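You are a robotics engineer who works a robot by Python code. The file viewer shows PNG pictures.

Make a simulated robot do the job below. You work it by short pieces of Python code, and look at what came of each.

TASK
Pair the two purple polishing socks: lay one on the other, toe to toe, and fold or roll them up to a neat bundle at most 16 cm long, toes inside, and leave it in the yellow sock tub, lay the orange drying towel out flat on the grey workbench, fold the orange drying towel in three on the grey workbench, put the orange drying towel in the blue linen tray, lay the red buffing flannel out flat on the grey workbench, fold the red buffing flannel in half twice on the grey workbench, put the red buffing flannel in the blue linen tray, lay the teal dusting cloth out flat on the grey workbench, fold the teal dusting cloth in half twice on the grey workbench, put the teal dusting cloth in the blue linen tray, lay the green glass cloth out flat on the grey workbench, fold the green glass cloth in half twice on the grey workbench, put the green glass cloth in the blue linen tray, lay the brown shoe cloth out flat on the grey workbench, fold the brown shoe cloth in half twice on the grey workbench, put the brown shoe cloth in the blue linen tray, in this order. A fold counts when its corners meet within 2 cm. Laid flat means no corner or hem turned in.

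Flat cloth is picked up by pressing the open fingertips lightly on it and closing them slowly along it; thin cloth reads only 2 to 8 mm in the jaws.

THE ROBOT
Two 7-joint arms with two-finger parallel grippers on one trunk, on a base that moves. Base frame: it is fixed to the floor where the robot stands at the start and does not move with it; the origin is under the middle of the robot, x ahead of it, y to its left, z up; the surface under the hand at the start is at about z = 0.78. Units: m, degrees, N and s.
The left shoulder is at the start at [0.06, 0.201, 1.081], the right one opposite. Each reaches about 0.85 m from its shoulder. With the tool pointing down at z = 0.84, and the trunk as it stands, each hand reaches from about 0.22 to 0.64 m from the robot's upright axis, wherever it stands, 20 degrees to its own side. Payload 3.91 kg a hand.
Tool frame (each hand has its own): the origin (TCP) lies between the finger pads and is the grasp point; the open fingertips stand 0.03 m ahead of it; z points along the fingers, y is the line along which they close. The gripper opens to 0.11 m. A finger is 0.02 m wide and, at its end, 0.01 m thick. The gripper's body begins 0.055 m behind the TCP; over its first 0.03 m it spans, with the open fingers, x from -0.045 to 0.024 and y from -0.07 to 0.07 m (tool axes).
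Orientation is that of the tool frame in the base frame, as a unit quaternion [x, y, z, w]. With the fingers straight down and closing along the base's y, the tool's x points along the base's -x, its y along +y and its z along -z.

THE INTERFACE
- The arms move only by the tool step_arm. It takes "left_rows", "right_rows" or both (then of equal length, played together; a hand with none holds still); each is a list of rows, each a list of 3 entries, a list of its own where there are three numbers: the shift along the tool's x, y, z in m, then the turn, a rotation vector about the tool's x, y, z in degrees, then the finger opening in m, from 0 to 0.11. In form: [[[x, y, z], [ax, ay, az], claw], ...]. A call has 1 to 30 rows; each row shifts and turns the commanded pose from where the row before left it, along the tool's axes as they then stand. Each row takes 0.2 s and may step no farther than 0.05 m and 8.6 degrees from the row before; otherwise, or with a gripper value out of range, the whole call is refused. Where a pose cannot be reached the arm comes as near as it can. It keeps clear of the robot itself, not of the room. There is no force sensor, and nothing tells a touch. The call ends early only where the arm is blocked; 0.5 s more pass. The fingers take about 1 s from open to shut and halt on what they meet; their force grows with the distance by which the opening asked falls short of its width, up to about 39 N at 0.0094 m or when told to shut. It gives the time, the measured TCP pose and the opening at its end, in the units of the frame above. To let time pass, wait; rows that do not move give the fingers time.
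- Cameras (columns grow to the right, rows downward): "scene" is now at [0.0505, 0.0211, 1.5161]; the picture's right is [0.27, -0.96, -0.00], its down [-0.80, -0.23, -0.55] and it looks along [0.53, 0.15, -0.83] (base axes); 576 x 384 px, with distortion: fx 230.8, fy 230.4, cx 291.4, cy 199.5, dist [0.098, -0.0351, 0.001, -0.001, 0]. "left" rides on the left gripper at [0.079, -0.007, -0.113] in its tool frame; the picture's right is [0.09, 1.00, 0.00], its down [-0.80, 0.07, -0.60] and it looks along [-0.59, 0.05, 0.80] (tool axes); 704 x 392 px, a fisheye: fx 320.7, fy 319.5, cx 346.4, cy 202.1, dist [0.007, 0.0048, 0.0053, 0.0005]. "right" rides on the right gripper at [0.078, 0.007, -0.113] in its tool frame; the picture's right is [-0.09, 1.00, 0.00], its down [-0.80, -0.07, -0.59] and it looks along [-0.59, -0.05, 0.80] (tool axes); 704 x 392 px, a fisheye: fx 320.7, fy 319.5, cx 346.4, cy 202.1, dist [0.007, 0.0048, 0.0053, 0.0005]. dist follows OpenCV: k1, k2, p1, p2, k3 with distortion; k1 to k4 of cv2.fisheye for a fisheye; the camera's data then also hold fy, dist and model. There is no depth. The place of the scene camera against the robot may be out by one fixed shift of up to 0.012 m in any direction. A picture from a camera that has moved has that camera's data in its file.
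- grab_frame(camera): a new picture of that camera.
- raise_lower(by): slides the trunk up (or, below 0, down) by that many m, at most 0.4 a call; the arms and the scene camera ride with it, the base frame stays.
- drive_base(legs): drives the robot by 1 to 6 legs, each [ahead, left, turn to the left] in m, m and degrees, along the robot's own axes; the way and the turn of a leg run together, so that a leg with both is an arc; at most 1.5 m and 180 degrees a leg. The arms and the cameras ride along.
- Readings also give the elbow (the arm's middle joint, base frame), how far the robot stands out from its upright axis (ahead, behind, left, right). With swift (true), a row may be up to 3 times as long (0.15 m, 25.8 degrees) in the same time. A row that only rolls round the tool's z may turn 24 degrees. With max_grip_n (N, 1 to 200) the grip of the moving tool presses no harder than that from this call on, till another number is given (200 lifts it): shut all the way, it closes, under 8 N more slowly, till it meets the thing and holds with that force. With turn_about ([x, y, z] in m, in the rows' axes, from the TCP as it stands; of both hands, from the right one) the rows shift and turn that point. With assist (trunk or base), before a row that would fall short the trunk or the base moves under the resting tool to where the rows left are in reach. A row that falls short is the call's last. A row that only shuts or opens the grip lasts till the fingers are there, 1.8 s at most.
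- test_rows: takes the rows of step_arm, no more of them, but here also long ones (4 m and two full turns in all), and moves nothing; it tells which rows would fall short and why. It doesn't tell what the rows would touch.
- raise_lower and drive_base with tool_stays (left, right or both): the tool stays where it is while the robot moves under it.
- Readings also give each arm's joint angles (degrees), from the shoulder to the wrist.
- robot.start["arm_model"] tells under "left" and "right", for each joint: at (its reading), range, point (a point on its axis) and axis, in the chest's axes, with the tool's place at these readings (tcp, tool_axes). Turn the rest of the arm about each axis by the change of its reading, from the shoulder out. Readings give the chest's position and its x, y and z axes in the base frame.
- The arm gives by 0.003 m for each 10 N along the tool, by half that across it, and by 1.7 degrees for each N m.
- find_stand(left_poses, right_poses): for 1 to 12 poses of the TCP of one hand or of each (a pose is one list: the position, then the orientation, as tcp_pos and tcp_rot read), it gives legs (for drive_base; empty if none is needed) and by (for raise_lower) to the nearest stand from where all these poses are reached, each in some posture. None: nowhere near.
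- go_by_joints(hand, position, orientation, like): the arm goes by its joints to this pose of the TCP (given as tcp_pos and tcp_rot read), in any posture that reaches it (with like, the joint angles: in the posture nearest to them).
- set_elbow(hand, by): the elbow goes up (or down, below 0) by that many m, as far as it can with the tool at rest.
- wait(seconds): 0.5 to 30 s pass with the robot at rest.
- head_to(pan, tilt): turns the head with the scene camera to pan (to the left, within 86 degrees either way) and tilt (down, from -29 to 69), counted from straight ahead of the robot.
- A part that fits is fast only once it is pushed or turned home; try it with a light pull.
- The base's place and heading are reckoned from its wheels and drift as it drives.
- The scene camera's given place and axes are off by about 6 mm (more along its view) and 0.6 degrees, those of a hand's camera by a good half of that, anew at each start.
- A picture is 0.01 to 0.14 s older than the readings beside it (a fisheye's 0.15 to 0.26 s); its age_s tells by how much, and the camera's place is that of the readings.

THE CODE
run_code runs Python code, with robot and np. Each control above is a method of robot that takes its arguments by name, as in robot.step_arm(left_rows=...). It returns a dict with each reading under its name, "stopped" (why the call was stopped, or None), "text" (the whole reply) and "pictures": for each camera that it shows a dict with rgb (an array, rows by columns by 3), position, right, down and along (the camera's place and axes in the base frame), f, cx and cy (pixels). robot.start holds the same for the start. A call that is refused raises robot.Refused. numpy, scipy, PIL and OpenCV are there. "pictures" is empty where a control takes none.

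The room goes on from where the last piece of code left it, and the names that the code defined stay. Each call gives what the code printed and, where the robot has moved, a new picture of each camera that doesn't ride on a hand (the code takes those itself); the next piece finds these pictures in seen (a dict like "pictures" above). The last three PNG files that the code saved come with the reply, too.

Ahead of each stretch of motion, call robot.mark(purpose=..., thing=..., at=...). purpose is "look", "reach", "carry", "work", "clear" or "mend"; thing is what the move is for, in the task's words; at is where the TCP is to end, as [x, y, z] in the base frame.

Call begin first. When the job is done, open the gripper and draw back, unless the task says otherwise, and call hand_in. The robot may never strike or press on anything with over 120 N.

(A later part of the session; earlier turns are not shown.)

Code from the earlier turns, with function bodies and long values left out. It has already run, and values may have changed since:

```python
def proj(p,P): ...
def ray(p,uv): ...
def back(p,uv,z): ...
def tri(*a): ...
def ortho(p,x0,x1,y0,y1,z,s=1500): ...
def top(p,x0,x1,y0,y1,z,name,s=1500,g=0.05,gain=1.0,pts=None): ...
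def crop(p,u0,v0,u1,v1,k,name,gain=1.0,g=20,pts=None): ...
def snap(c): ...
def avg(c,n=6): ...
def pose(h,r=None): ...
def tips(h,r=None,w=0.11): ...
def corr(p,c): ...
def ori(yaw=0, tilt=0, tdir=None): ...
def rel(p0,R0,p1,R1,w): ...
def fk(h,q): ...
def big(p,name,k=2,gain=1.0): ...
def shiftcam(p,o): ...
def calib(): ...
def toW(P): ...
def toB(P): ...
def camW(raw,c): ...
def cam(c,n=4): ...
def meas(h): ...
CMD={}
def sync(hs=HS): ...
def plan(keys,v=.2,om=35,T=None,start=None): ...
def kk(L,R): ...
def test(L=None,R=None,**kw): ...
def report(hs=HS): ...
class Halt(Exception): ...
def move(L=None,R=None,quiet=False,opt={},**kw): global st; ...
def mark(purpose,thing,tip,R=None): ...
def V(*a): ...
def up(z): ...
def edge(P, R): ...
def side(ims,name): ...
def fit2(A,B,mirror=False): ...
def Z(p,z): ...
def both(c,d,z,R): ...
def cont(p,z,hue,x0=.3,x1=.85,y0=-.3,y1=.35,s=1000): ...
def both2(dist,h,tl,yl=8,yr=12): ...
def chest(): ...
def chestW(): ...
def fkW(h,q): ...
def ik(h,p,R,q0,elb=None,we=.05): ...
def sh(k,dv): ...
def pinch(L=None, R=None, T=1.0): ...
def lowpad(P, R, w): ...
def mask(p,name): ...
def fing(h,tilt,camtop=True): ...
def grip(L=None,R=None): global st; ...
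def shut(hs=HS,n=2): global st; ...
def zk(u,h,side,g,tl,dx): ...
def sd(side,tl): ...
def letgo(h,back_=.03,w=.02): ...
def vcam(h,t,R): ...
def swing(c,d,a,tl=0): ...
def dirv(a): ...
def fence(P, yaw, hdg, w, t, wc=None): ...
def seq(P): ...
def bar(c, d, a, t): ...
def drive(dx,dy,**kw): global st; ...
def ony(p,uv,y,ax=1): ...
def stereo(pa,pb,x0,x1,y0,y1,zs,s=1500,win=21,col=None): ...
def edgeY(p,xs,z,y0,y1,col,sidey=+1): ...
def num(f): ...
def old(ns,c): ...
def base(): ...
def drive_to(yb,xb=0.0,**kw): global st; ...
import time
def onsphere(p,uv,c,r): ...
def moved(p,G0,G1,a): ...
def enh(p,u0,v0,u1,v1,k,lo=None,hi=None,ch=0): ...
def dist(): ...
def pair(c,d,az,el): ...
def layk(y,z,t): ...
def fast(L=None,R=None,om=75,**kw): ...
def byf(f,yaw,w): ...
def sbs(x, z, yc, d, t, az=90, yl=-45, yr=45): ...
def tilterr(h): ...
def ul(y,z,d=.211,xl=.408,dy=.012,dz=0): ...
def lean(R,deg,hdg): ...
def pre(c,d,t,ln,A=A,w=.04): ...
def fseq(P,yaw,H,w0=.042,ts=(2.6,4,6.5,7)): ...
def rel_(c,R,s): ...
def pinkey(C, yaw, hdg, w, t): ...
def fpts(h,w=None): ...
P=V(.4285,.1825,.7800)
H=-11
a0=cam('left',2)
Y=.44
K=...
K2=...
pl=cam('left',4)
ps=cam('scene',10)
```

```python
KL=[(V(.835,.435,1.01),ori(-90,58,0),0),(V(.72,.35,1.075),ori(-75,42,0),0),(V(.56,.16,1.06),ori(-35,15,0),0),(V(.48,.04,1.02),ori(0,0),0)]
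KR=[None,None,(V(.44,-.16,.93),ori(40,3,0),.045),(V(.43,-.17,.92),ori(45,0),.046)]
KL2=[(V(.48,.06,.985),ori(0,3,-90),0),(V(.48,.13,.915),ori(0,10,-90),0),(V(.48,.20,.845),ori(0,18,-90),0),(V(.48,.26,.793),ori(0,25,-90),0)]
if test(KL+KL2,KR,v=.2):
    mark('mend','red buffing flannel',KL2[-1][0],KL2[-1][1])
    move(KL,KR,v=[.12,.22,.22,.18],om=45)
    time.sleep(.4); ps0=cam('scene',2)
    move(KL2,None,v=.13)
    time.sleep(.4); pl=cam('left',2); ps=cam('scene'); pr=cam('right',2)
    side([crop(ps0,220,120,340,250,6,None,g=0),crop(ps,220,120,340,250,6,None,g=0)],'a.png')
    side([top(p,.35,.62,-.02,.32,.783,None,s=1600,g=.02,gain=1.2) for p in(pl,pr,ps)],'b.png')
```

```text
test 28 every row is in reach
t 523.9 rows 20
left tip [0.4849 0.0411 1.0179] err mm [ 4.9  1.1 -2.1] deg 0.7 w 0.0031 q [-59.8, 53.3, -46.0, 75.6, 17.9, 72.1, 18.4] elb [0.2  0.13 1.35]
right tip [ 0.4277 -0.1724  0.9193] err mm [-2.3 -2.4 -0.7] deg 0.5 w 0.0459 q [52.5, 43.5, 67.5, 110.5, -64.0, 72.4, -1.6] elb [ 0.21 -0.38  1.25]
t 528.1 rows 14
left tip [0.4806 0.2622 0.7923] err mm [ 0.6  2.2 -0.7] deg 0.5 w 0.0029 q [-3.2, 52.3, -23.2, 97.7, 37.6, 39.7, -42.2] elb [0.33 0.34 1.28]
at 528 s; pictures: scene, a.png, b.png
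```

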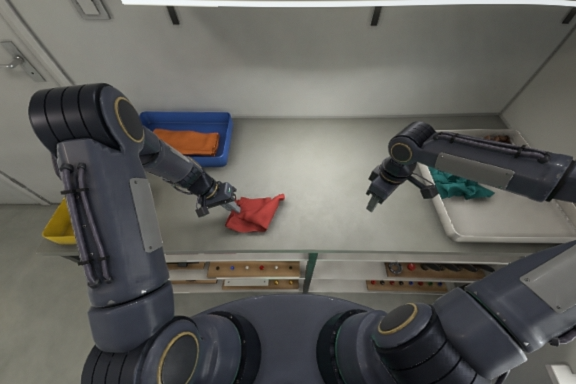

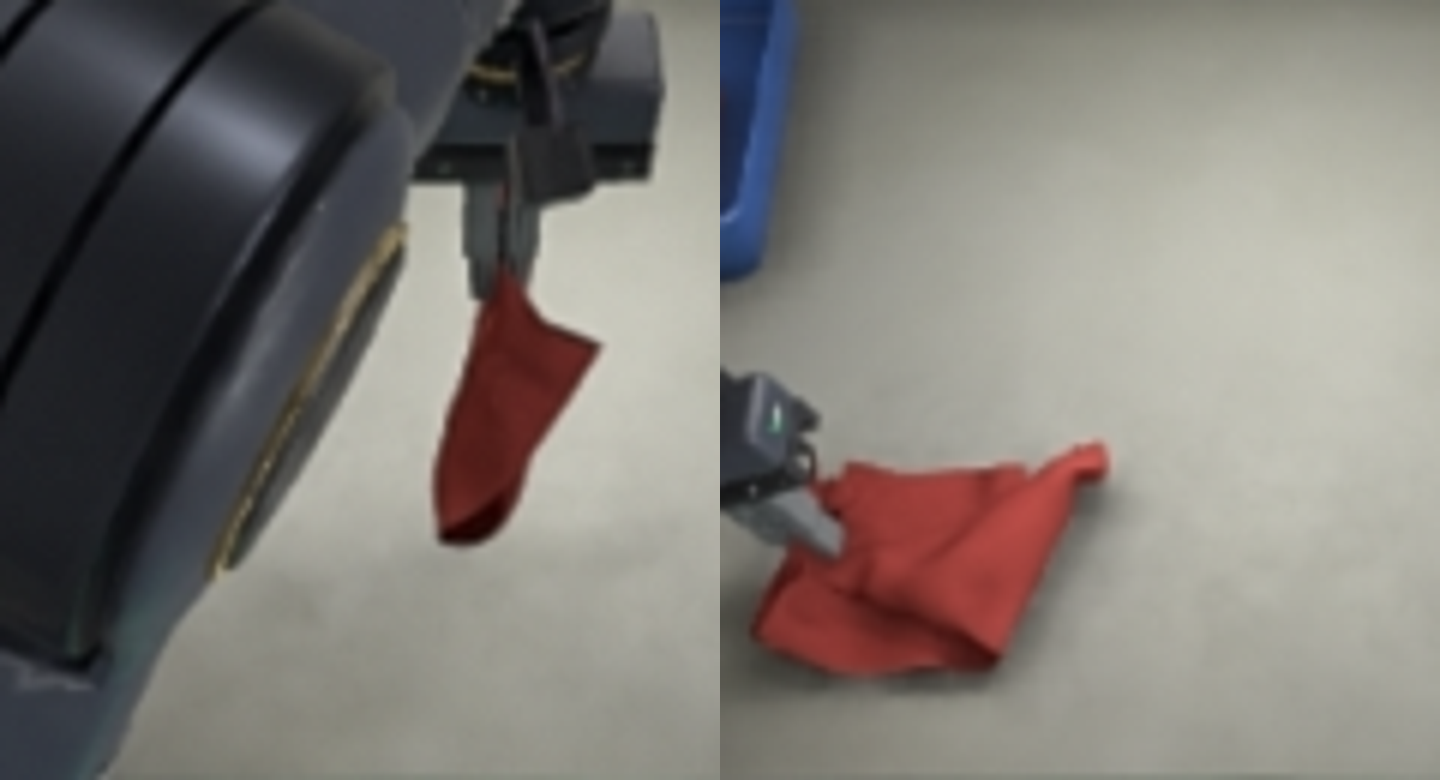

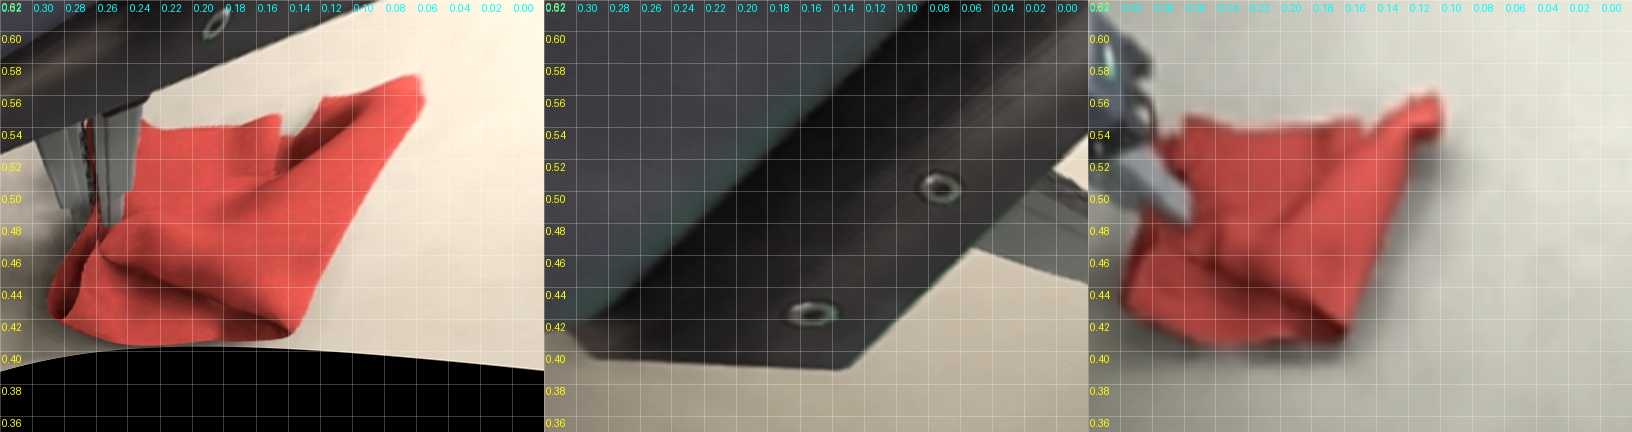

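```python
pl=cam('left',6); ps=cam('scene',10)
crop(pl,280,0,620,270,4,'l.png',g=20,gain=1.2); crop(ps,218,185,292,242,16,'a.png',g=10,gain=1.3)
```

```text
at 528 s; pictures: l.png, a.png
```

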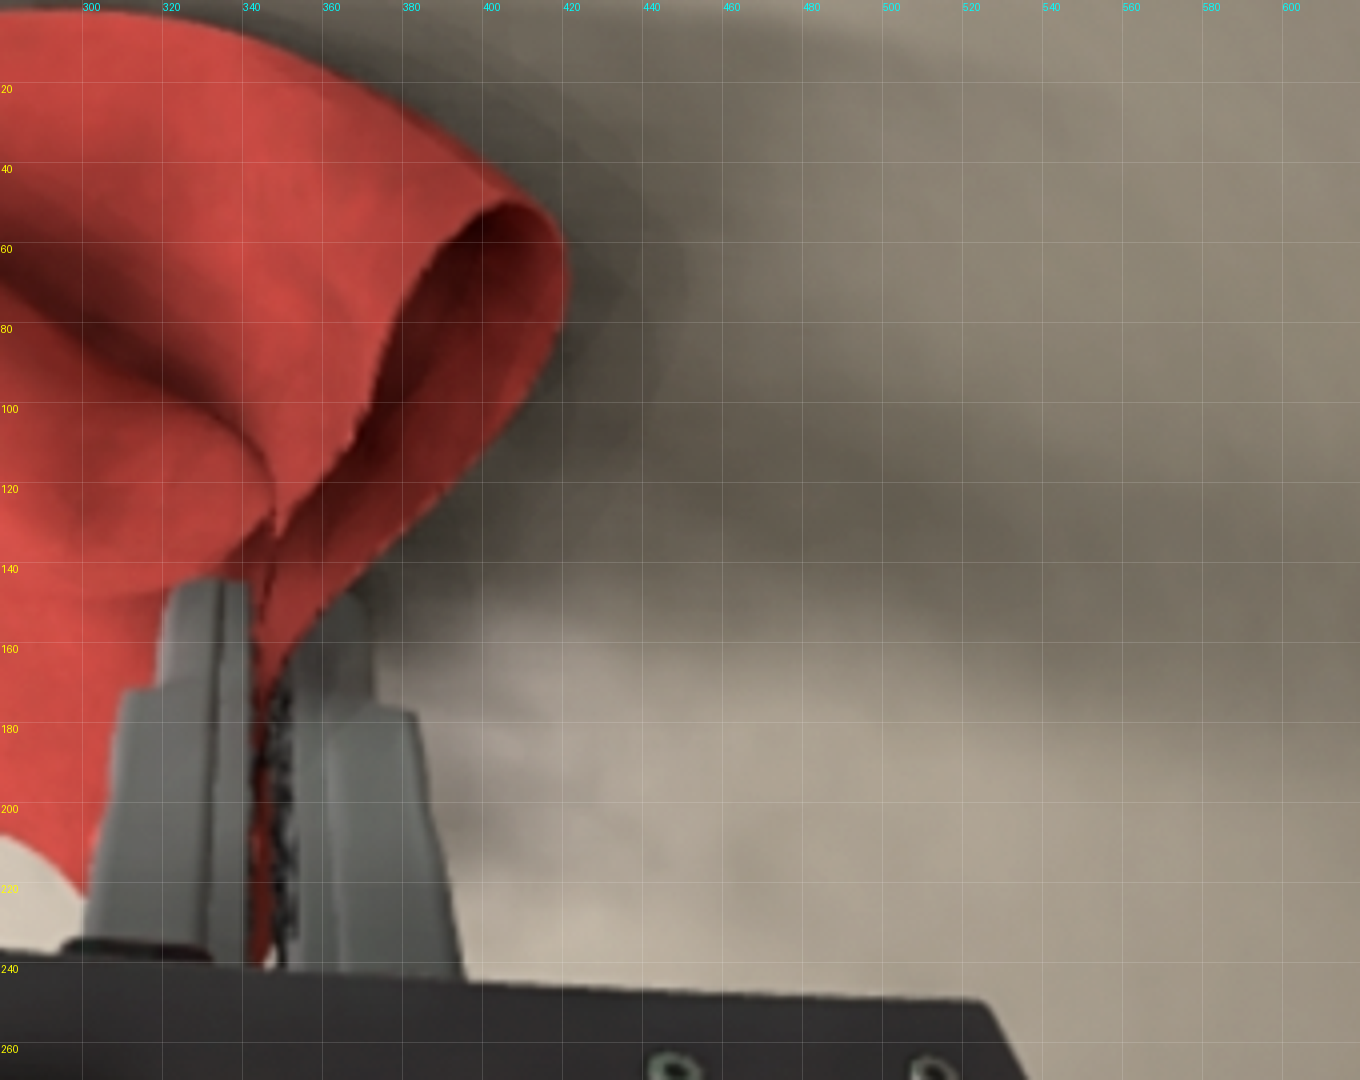

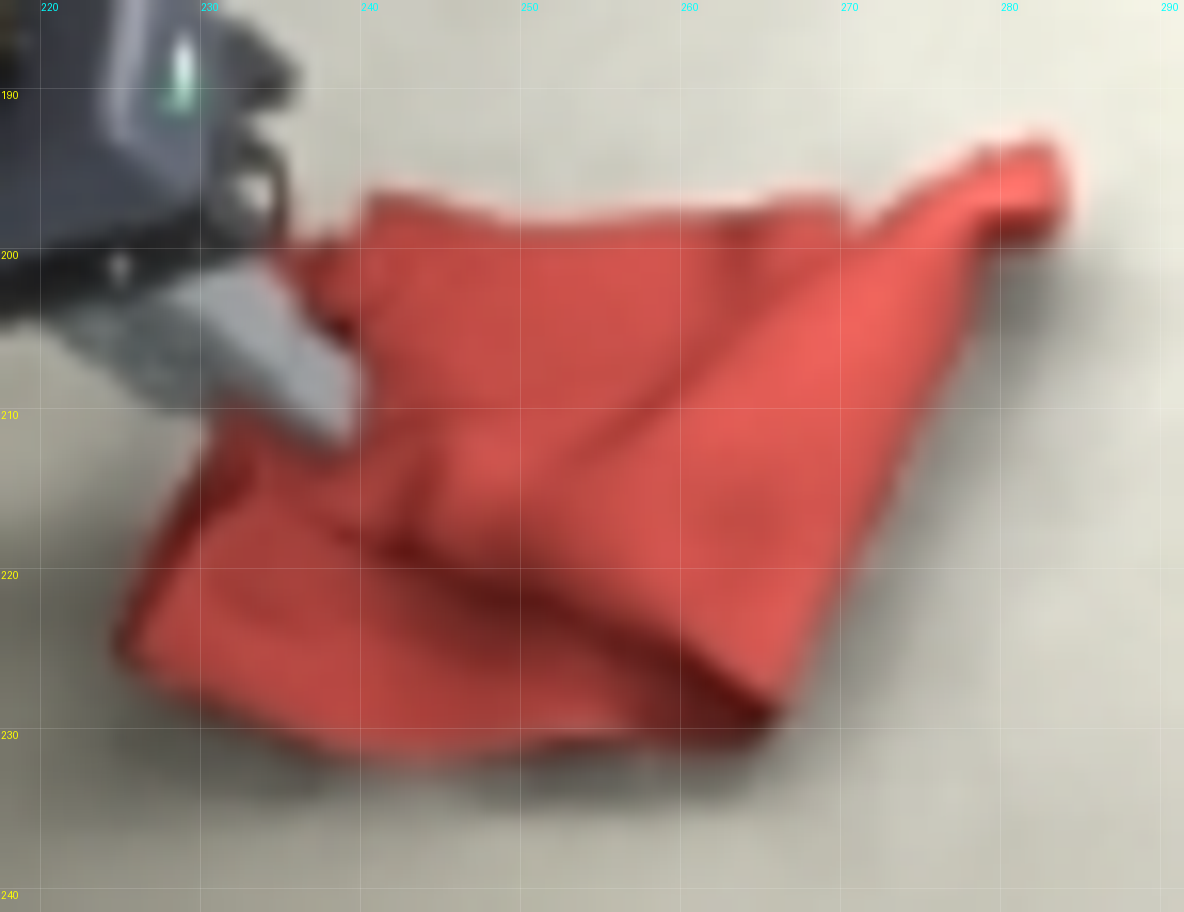

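```python
crop(pl,60,0,360,250,4.5,'l.png',g=20,gain=1.2); enh(pl,60,0,360,250,4).save('a.png'); print(pl['position'])
```

```text
[0.4    0.3163 0.9286]
at 528 s; pictures: l.png, a.png
```

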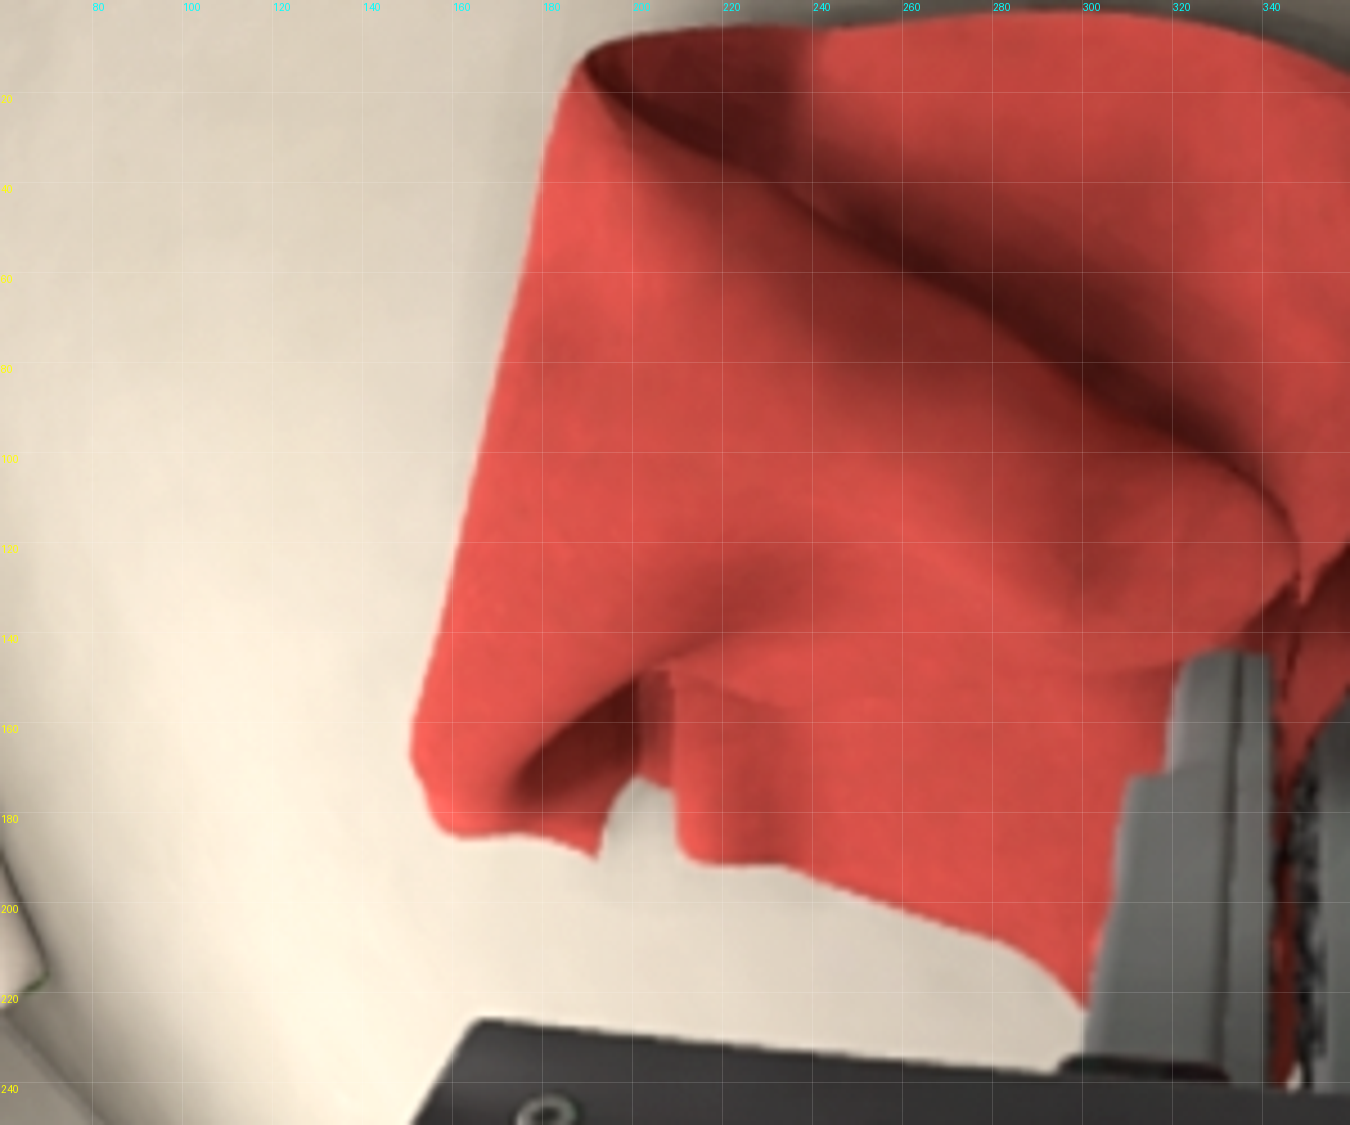

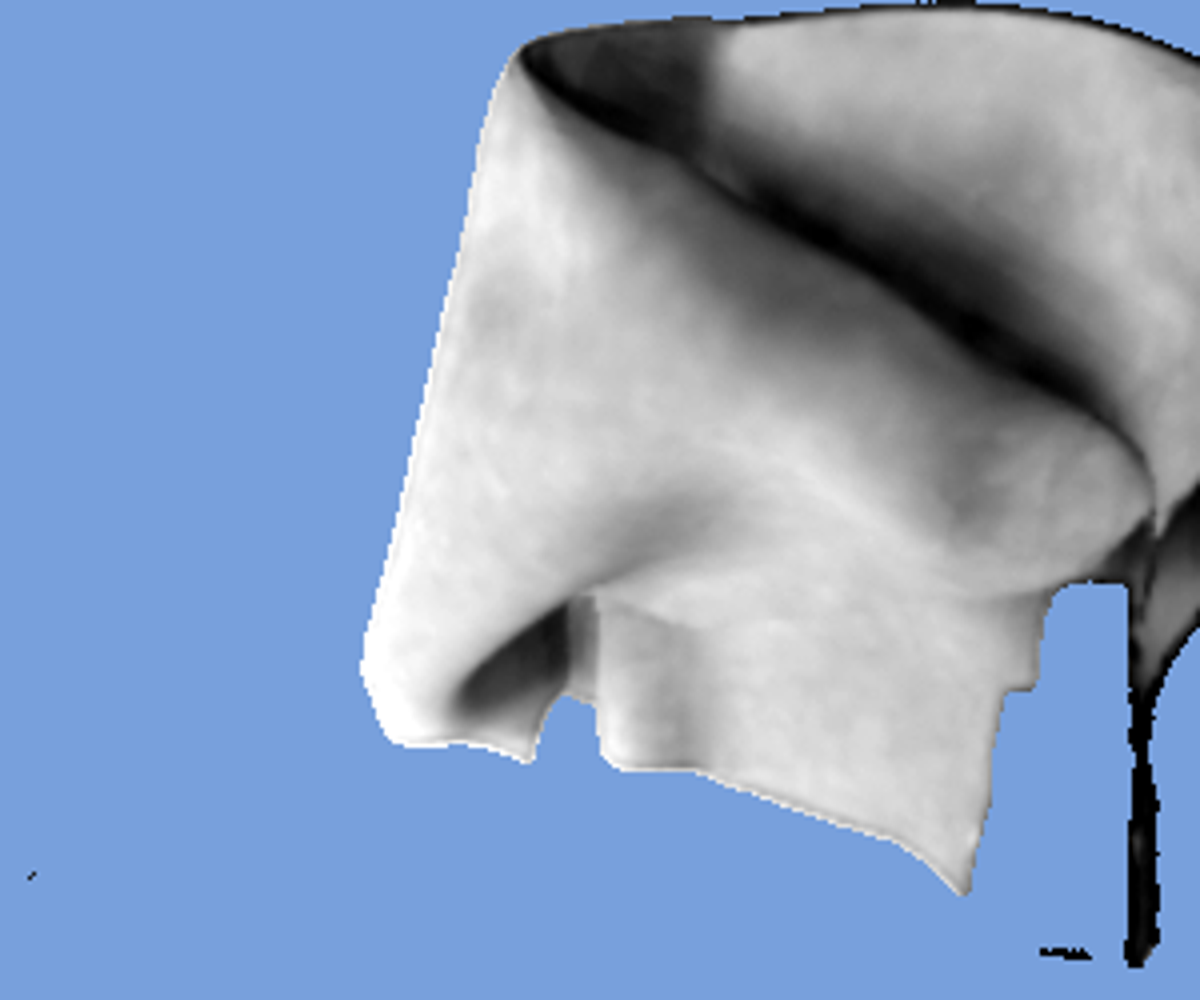

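```python
KR=[(V(.50,-.06,.90),ori(95,0),.046),(V(.575,.075,.865),ori(150,0),.046)]
mark('mend','red buffing flannel',KR[-1][0],KR[-1][1])
fast(None,KR,om=70)
time.sleep(.4); pr=cam('right',5)
crop(pr,150,30,560,270,3.4,'a.png',g=20,gain=1.15); print(pr['position'])
```

```text
test 9 every row is in reach
t 531.2 rows 9
right tip [0.5716 0.0725 0.867 ] err mm [-3.4 -2.5  2. ] deg 0.3 w 0.0459 q [8.1, 78.6, 61.6, 67.9, -79.5, 85.1, -94.2] elb [ 0.39 -0.19  1.13]
[0.6352 0.0312 1.0113]
at 531 s; pictures: scene, a.png
```

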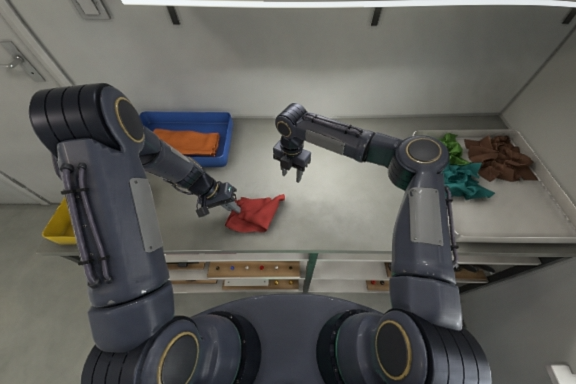

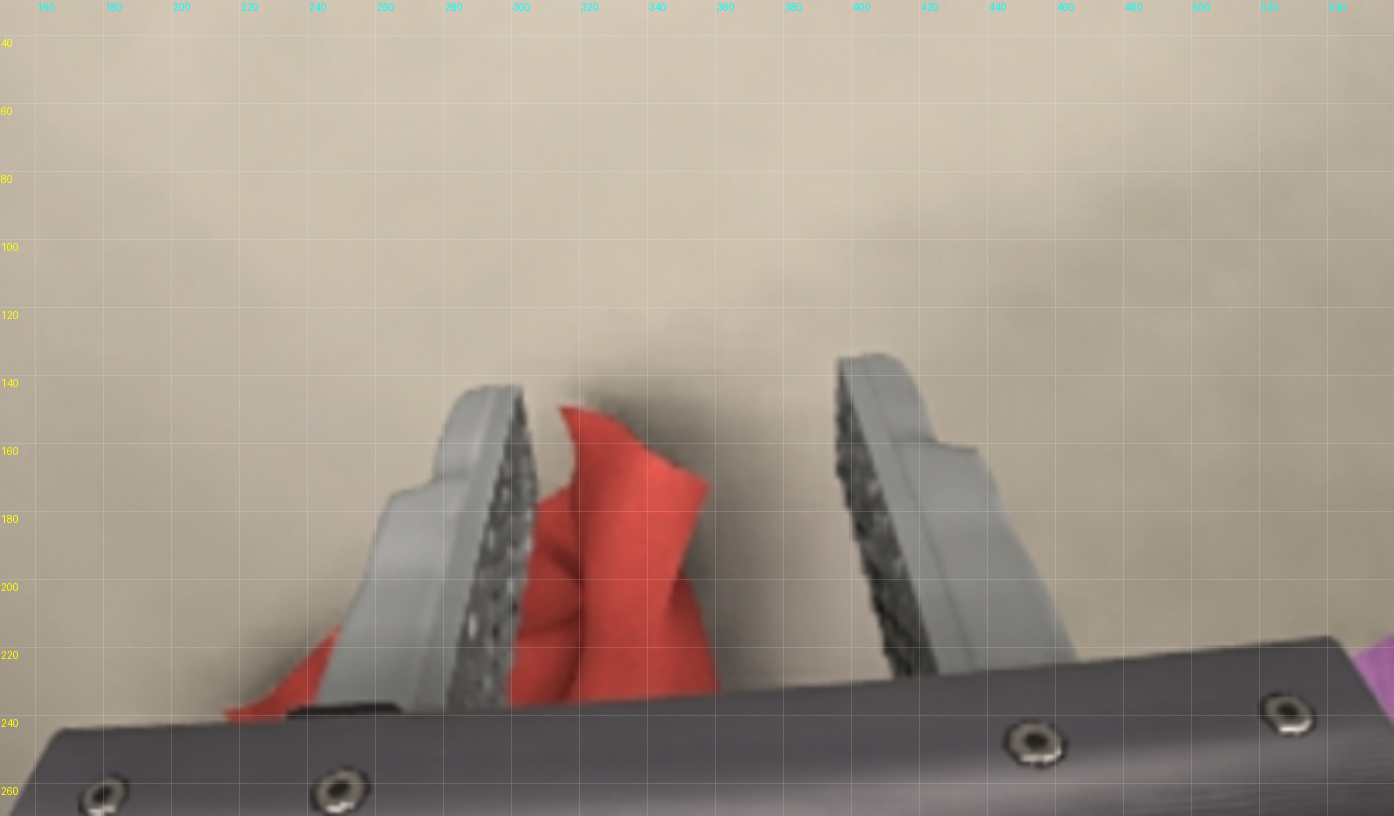

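```python
pl=cam('left',5); ps=cam('scene',8)
side([crop(pr,290,135,380,240,8,None,g=10,gain=1.15),crop(pl,135,120,240,210,8,None,g=10,gain=1.15)],'a.png')
for a in [(314,149.5),(358,172),(333,153)]:
    for b in [(193,190),(160,185),(151,166)]:
        X,e=tri((pr,a),(pl,b)); print(a,b,X.round(4),e,proj(ps,X).round(1))
```

```text
(314, 149.5) (193, 190) [0.5561 0.12   0.7842] [0.002, 0.002] [278.5 194.4]
(314, 149.5) (160, 185) [0.5546 0.1065 0.8037] [0.0083, 0.0083] [281.9 191.7]
(314, 149.5) (151, 166) [0.5461 0.103  0.8024] [0.0173, 0.0173] [282.8 193.9]
(358, 172) (193, 190) [0.5376 0.1133 0.7921] [0.021, 0.021] [280.1 197.4]
(358, 172) (160, 185) [0.5377 0.1001 0.8087] [0.0095, 0.0095] [283.6 194.8]
(358, 172) (151, 166) [0.529  0.0961 0.8058] [0.0011, 0.0011] [284.7 197.2]
(333, 153) (193, 190) [0.5508 0.1145 0.7845] [0.0097, 0.0097] [279.9 195.5]
(333, 153) (160, 185) [0.5498 0.1012 0.8034] [0.0013, 0.0013] [283.4 192.9]
(333, 153) (151, 166) [0.5411 0.0974 0.8014] [0.0102, 0.0102] [284.4 195.1]
at 531 s; pictures: a.png
```

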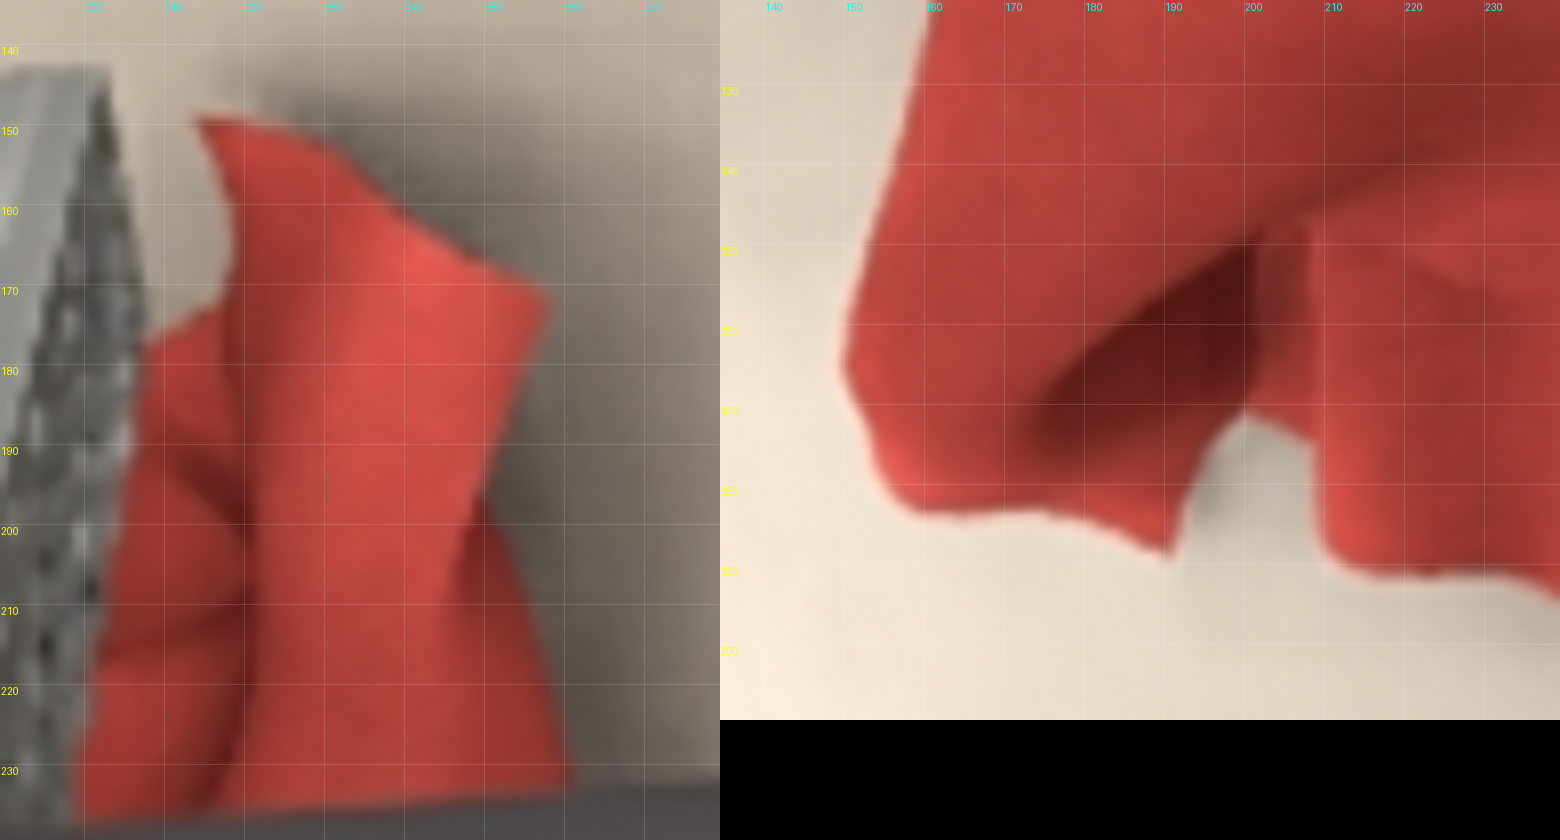

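```python
g=V(.530,.1105,.791); Rg=ori(150,0)
mark('mend','red buffing flannel',g,Rg)
cl,Rl,_=CMD['left']
move([(cl+V(0,.012,.008),Rl,.03),(cl+V(0,.02,.05),ori(-5,18,-90),.034)],[(g+up(.035),Rg,.05),(g,Rg,.05)],v=[.1,.06],T=[.7,.3])
time.sleep(.2); a0=cam('right',1)
move([(V(.49,.30,.865),ori(-35,8,-90),.034)],[(g,Rg,0)],T=[1.0])
time.sleep(.4); a1=cam('right',1)
side([crop(p,250,60,450,250,3.5,None,g=0) for p in(a0,a1)],'a.png')
```

```text
t 533.8 rows 9
left tip [0.4817 0.2802 0.8419] err mm [ 1.7  0.2 -1.1] deg 0.5 w 0.0341 q [-13.1, 45.2, -31.3, 99.6, 29.6, 43.1, -37.1] elb [0.3  0.31 1.32]
right tip [0.5297 0.1088 0.7925] err mm [-0.3 -1.7  1.5] deg 0.3 w 0.0488 q [7.3, 84.5, 57.4, 74.9, -84.0, 78.2, -84.4] elb [ 0.4  -0.17  1.09]
t 535.7 rows 7
left tip [0.4924 0.3001 0.8656] err mm [2.4 0.1 0.6] deg 0.5 w 0.0341 q [-17.5, 42.8, -32.0, 97.9, 13.5, 43.1, -51.3] elb [0.28 0.3  1.33]
right tip [0.5304 0.1083 0.7927] err mm [ 0.4 -2.2  1.7] deg 0.4 w 0.0025 q [7.2, 84.4, 57.2, 75.2, -84.1, 78.1, -84.0] elb [ 0.4  -0.17  1.1 ]
at 536 s; pictures: scene, a.png
```

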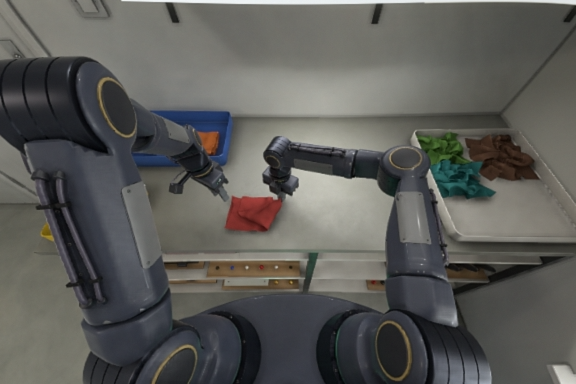

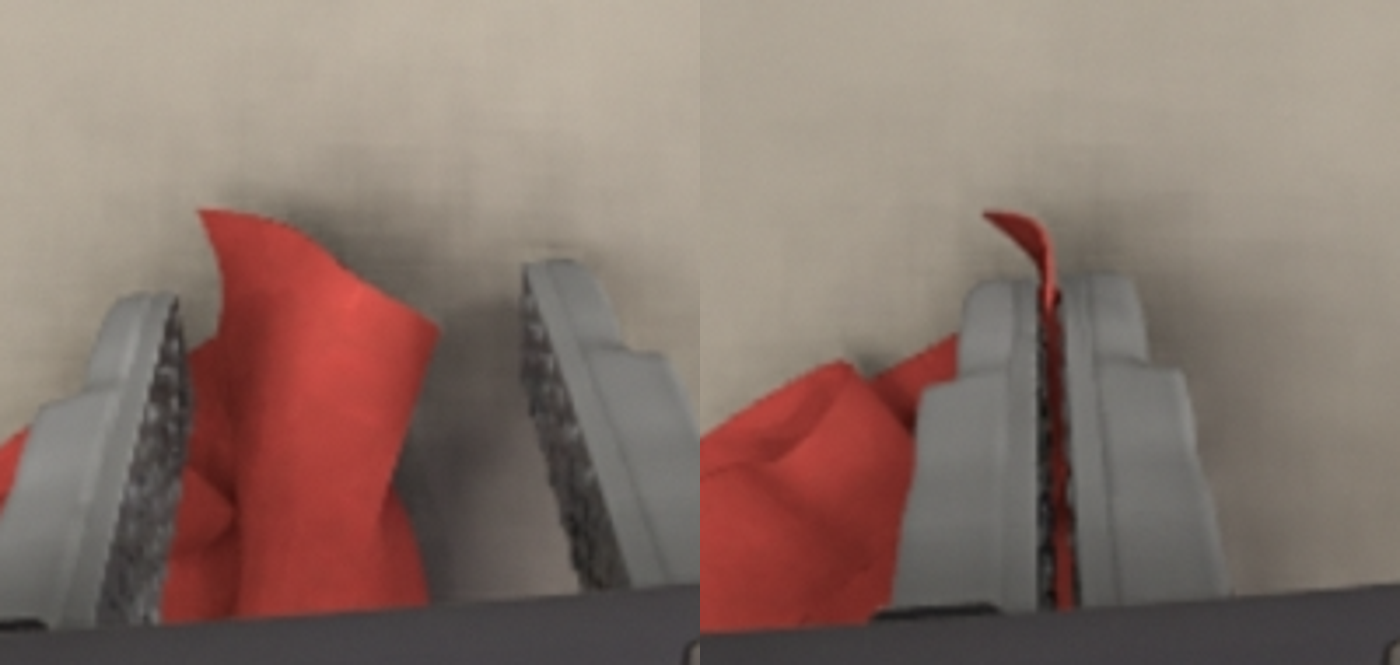

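```python
KL=[(V(.51,.29,.86),ori(-85,0),.036),(V(.522,.262,.835),ori(-135,0),.036)]
KR=[(V(.528,.098,.797),ori(145,10,90),0),(V(.525,.085,.802),ori(140,20,90),0)]
mark('mend','red buffing flannel',KL[-1][0],KL[-1][1])
fast(KL,KR,om=70)
time.sleep(.4); pl=cam('left',4); ps=cam('scene')
side([crop(pl,220,30,500,260,3.3,None,g=20,gain=1.2),top(pl,.46,.60,.18,.33,.784,None,s=5000,g=.01,gain=1.2)],'a.png')
```

```text
test 9 every row is in reach
t 538.3 rows 9
left tip [0.5229 0.2615 0.8337] err mm [ 0.9 -0.5 -1.3] deg 0.4 w 0.0358 q [-10.8, 49.2, -12.6, 91.0, -15.7, 42.2, -120.5] elb [0.32 0.31 1.3 ]
right tip [0.5232 0.0831 0.8041] err mm [-1.8 -1.9  2.1] deg 0.6 w 0.0025 q [25.6, 83.2, 64.9, 86.7, -81.2, 65.0, -82.1] elb [ 0.37 -0.27  1.06]
at 538 s; pictures: scene, a.png
```

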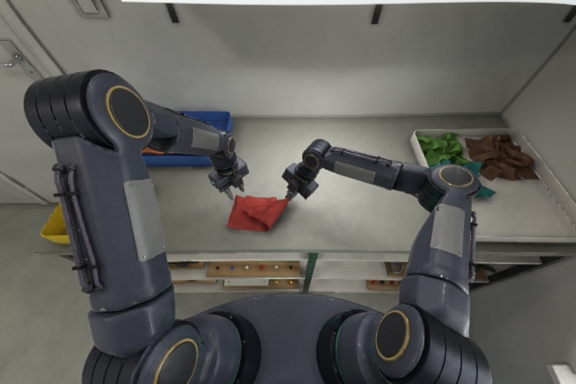

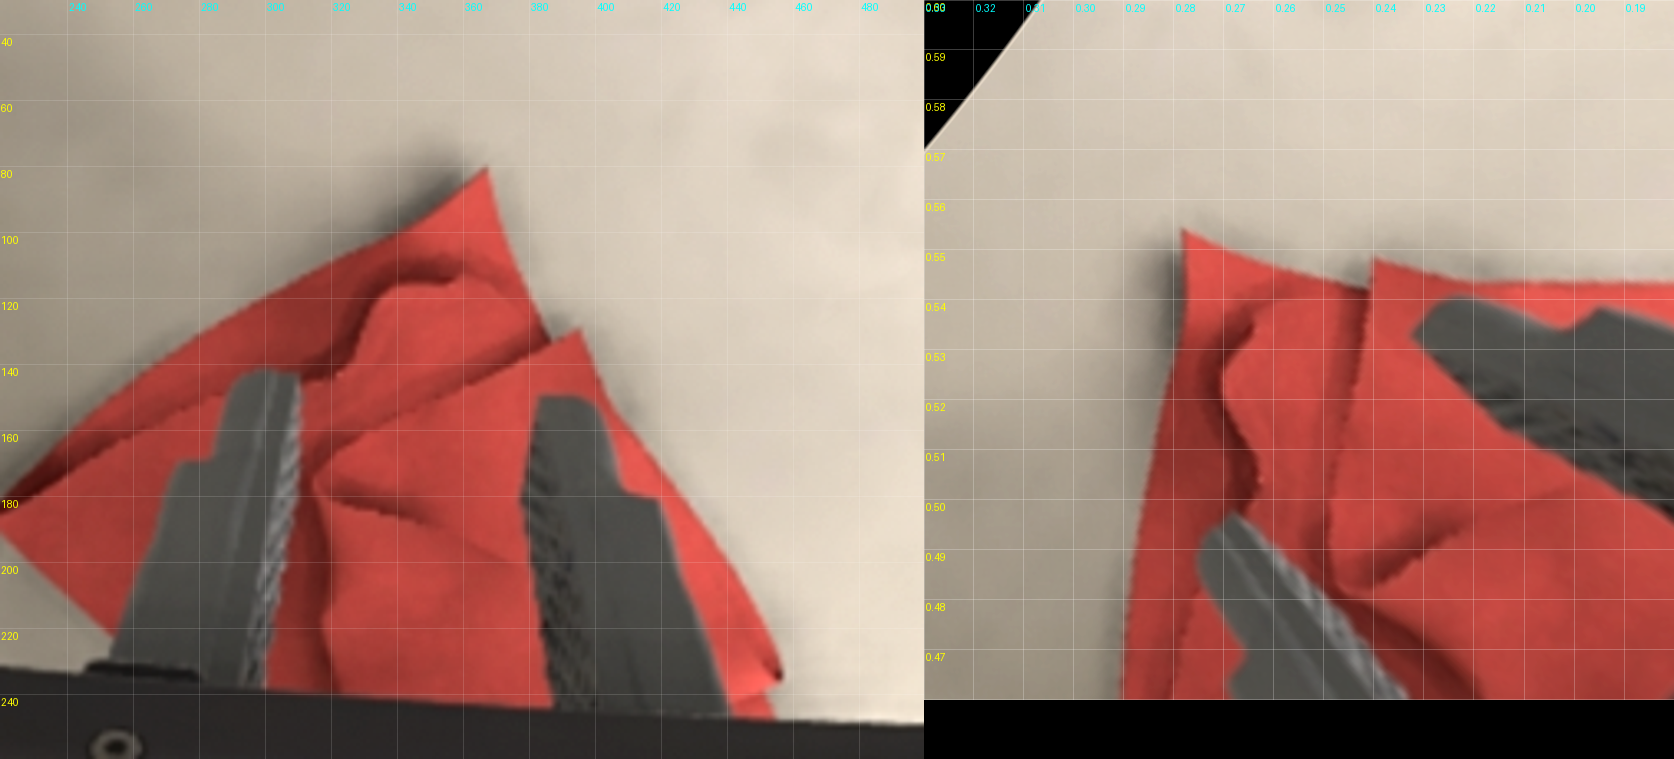

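```python
g=V(.5245,.2245,.7785); Rg=ori(-135,0)
K=[(g+up(.022),Rg,.037),(g,Rg,.037)]
if test(K,None):
    mark('mend','red buffing flannel',g,Rg)
    move(K,None,v=[.1,.05])
    a0=cam('left',1)
    move([(g,Rg,0)],None,T=[1.3])
    time.sleep(.4); a1=cam('left',1)
    side([crop(p,230,30,470,250,3.3,None,g=0,gain=1.2) for p in(a0,a1)],'a.png')
```

```text
test 4 every row is in reach
t 539.8 rows 6
left tip [0.5277 0.2238 0.7826] err mm [ 3.2 -0.7  4.1] deg 0.5 w 0.0373 q [-12.6, 58.2, -12.1, 88.1, -16.0, 37.3, -115.8] elb [0.34 0.29 1.26]
t 547.6 rows 8
left tip [0.5278 0.2237 0.7828] err mm [ 3.3 -0.8  4.3] deg 0.6 w 0.0021 q [-12.5, 58.2, -12.0, 87.9, -16.0, 37.7, -115.8] elb [0.34 0.29 1.26]
at 548 s; pictures: scene, a.png
```

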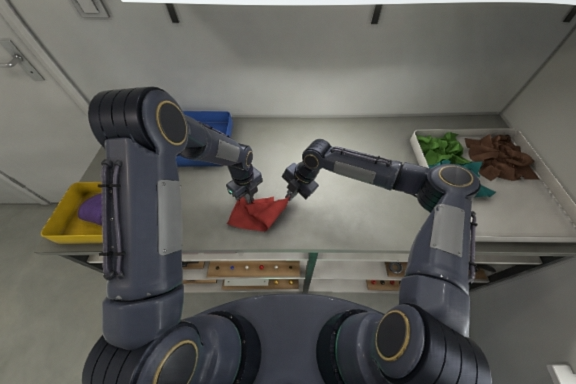

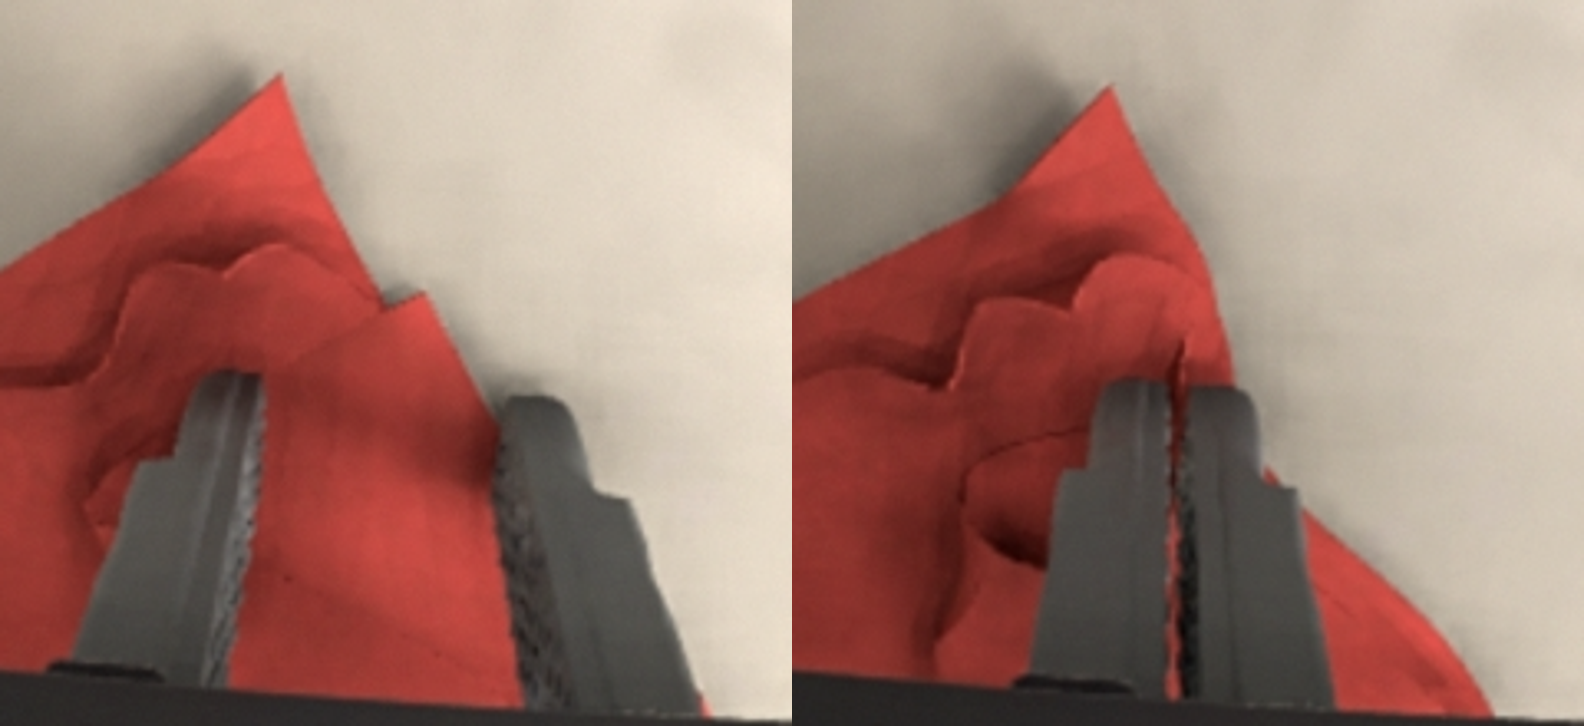

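```python
KL=[(V(.525,.23,.83),ori(-125,0),0),(V(.53,.22,.95),ori(-85,0),0),(V(.55,.195,1.075),ori(-45,0),0)]
KR=[(V(.525,.075,.845),ori(138,14,90),0),(V(.53,.03,.95),ori(135,4,90),0),(V(.55,-.007,1.075),ori(135,0),0)]
if test(KL,KR,v=.2,om=45):
    mark('mend','red buffing flannel',KL[-1][0],KL[-1][1])
    move(KL,KR,v=[.12,.18,.18],om=45)
    time.sleep(.8); print(dist(),tilterr('left'),tilterr('right'))
    ps=cam('scene',3); pl=cam('left',1); pr=cam('right',1)
    crop(ps,200,80,380,230,6,'s.png',g=10,gain=1.2); side([crop(pl,100,0,620,330,1.5,None,g=0),crop(pr,100,0,620,330,1.5,None,g=0)],'a.png')
```

```text
test 14 every row is in reach
t 551.2 rows 15
left tip [0.554  0.1958 1.0751] err mm [4.  0.8 0.1] deg 0.2 w 0.0019 q [-36.7, 41.7, -33.6, 65.8, 1.8, 81.0, -35.8] elb [0.24 0.25 1.36]
right tip [ 0.5482 -0.0103  1.0756] err mm [-1.8 -3.3  0.6] deg 0.5 w 0.0025 q [10.4, 54.7, 68.8, 66.1, -63.0, 102.4, -88.1] elb [ 0.34 -0.24  1.24]
0.20619713618181346 [ 0.    0.   -0.18] [ 0.36 -0.36 -0.08]
at 552 s; pictures: scene, s.png, a.png
```

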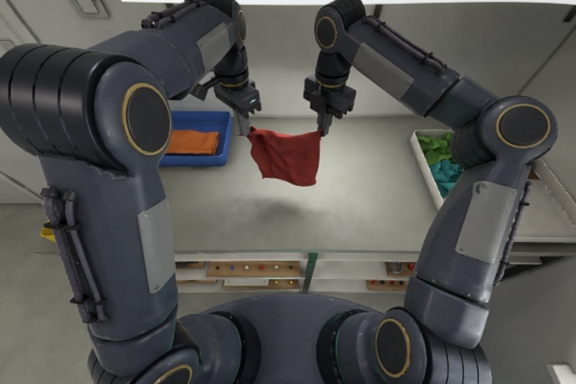

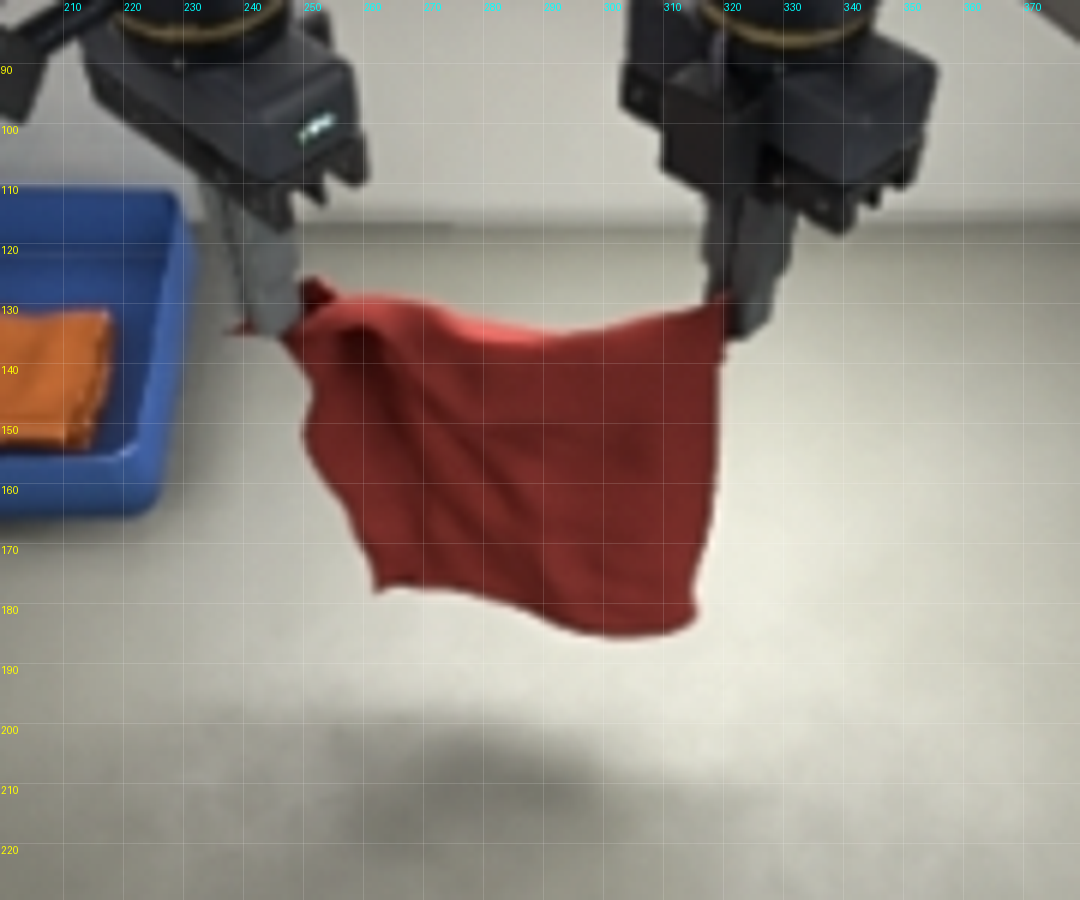

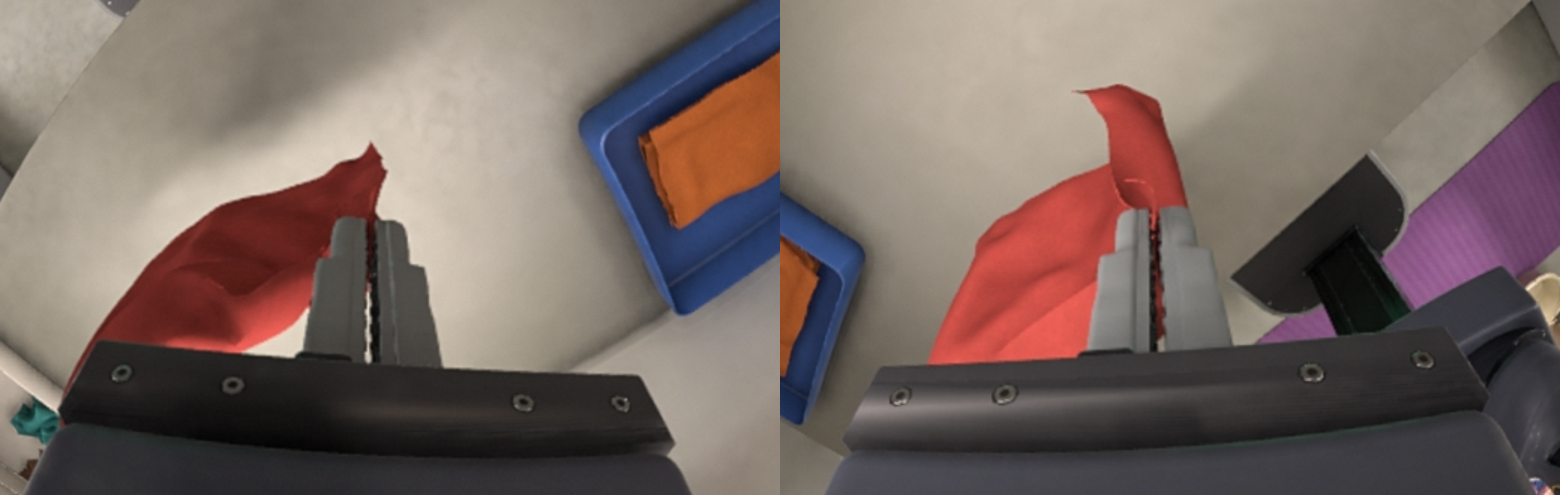

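```python
KL=[(V(.62,.205,1.055),ori(-45,10,0),0)]; KR=[(V(.62,-.016,1.055),ori(135,10,0),0)]
if test(KL,KR):
    mark('mend','red buffing flannel',KL[-1][0],KL[-1][1])
    move(KL,KR,v=.08)
    time.sleep(.8); print(dist(),tilterr('left'),tilterr('right'))
    ps=cam('scene',3); pl=cam('left',1); pr=cam('right',1)
    crop(ps,200,80,380,230,6,'s.png',g=10,gain=1.2); side([crop(pl,100,0,620,330,1.5,None,g=0),crop(pr,100,0,620,330,1.5,None,g=0)],'a.png')
```

```text
test 4 every row is in reach
t 553.8 rows 6
left tip [0.6222 0.2049 1.0527] err mm [ 2.2 -0.1 -2.3] deg 0.3 w 0.0019 q [-32.8, 46.9, -34.5, 61.1, 3.3, 70.1, -38.3] elb [0.27 0.24 1.34]
right tip [ 0.6191 -0.0194  1.0566] err mm [-0.9 -3.4  1.6] deg 0.2 w 0.0025 q [9.6, 57.1, 64.8, 61.4, -71.0, 92.7, -93.5] elb [ 0.35 -0.23  1.23]
0.2243983522841242 [-0.02  0.01 -0.29] [ 0.21 -0.06  0.09]
at 555 s; pictures: scene, s.png, a.png
```

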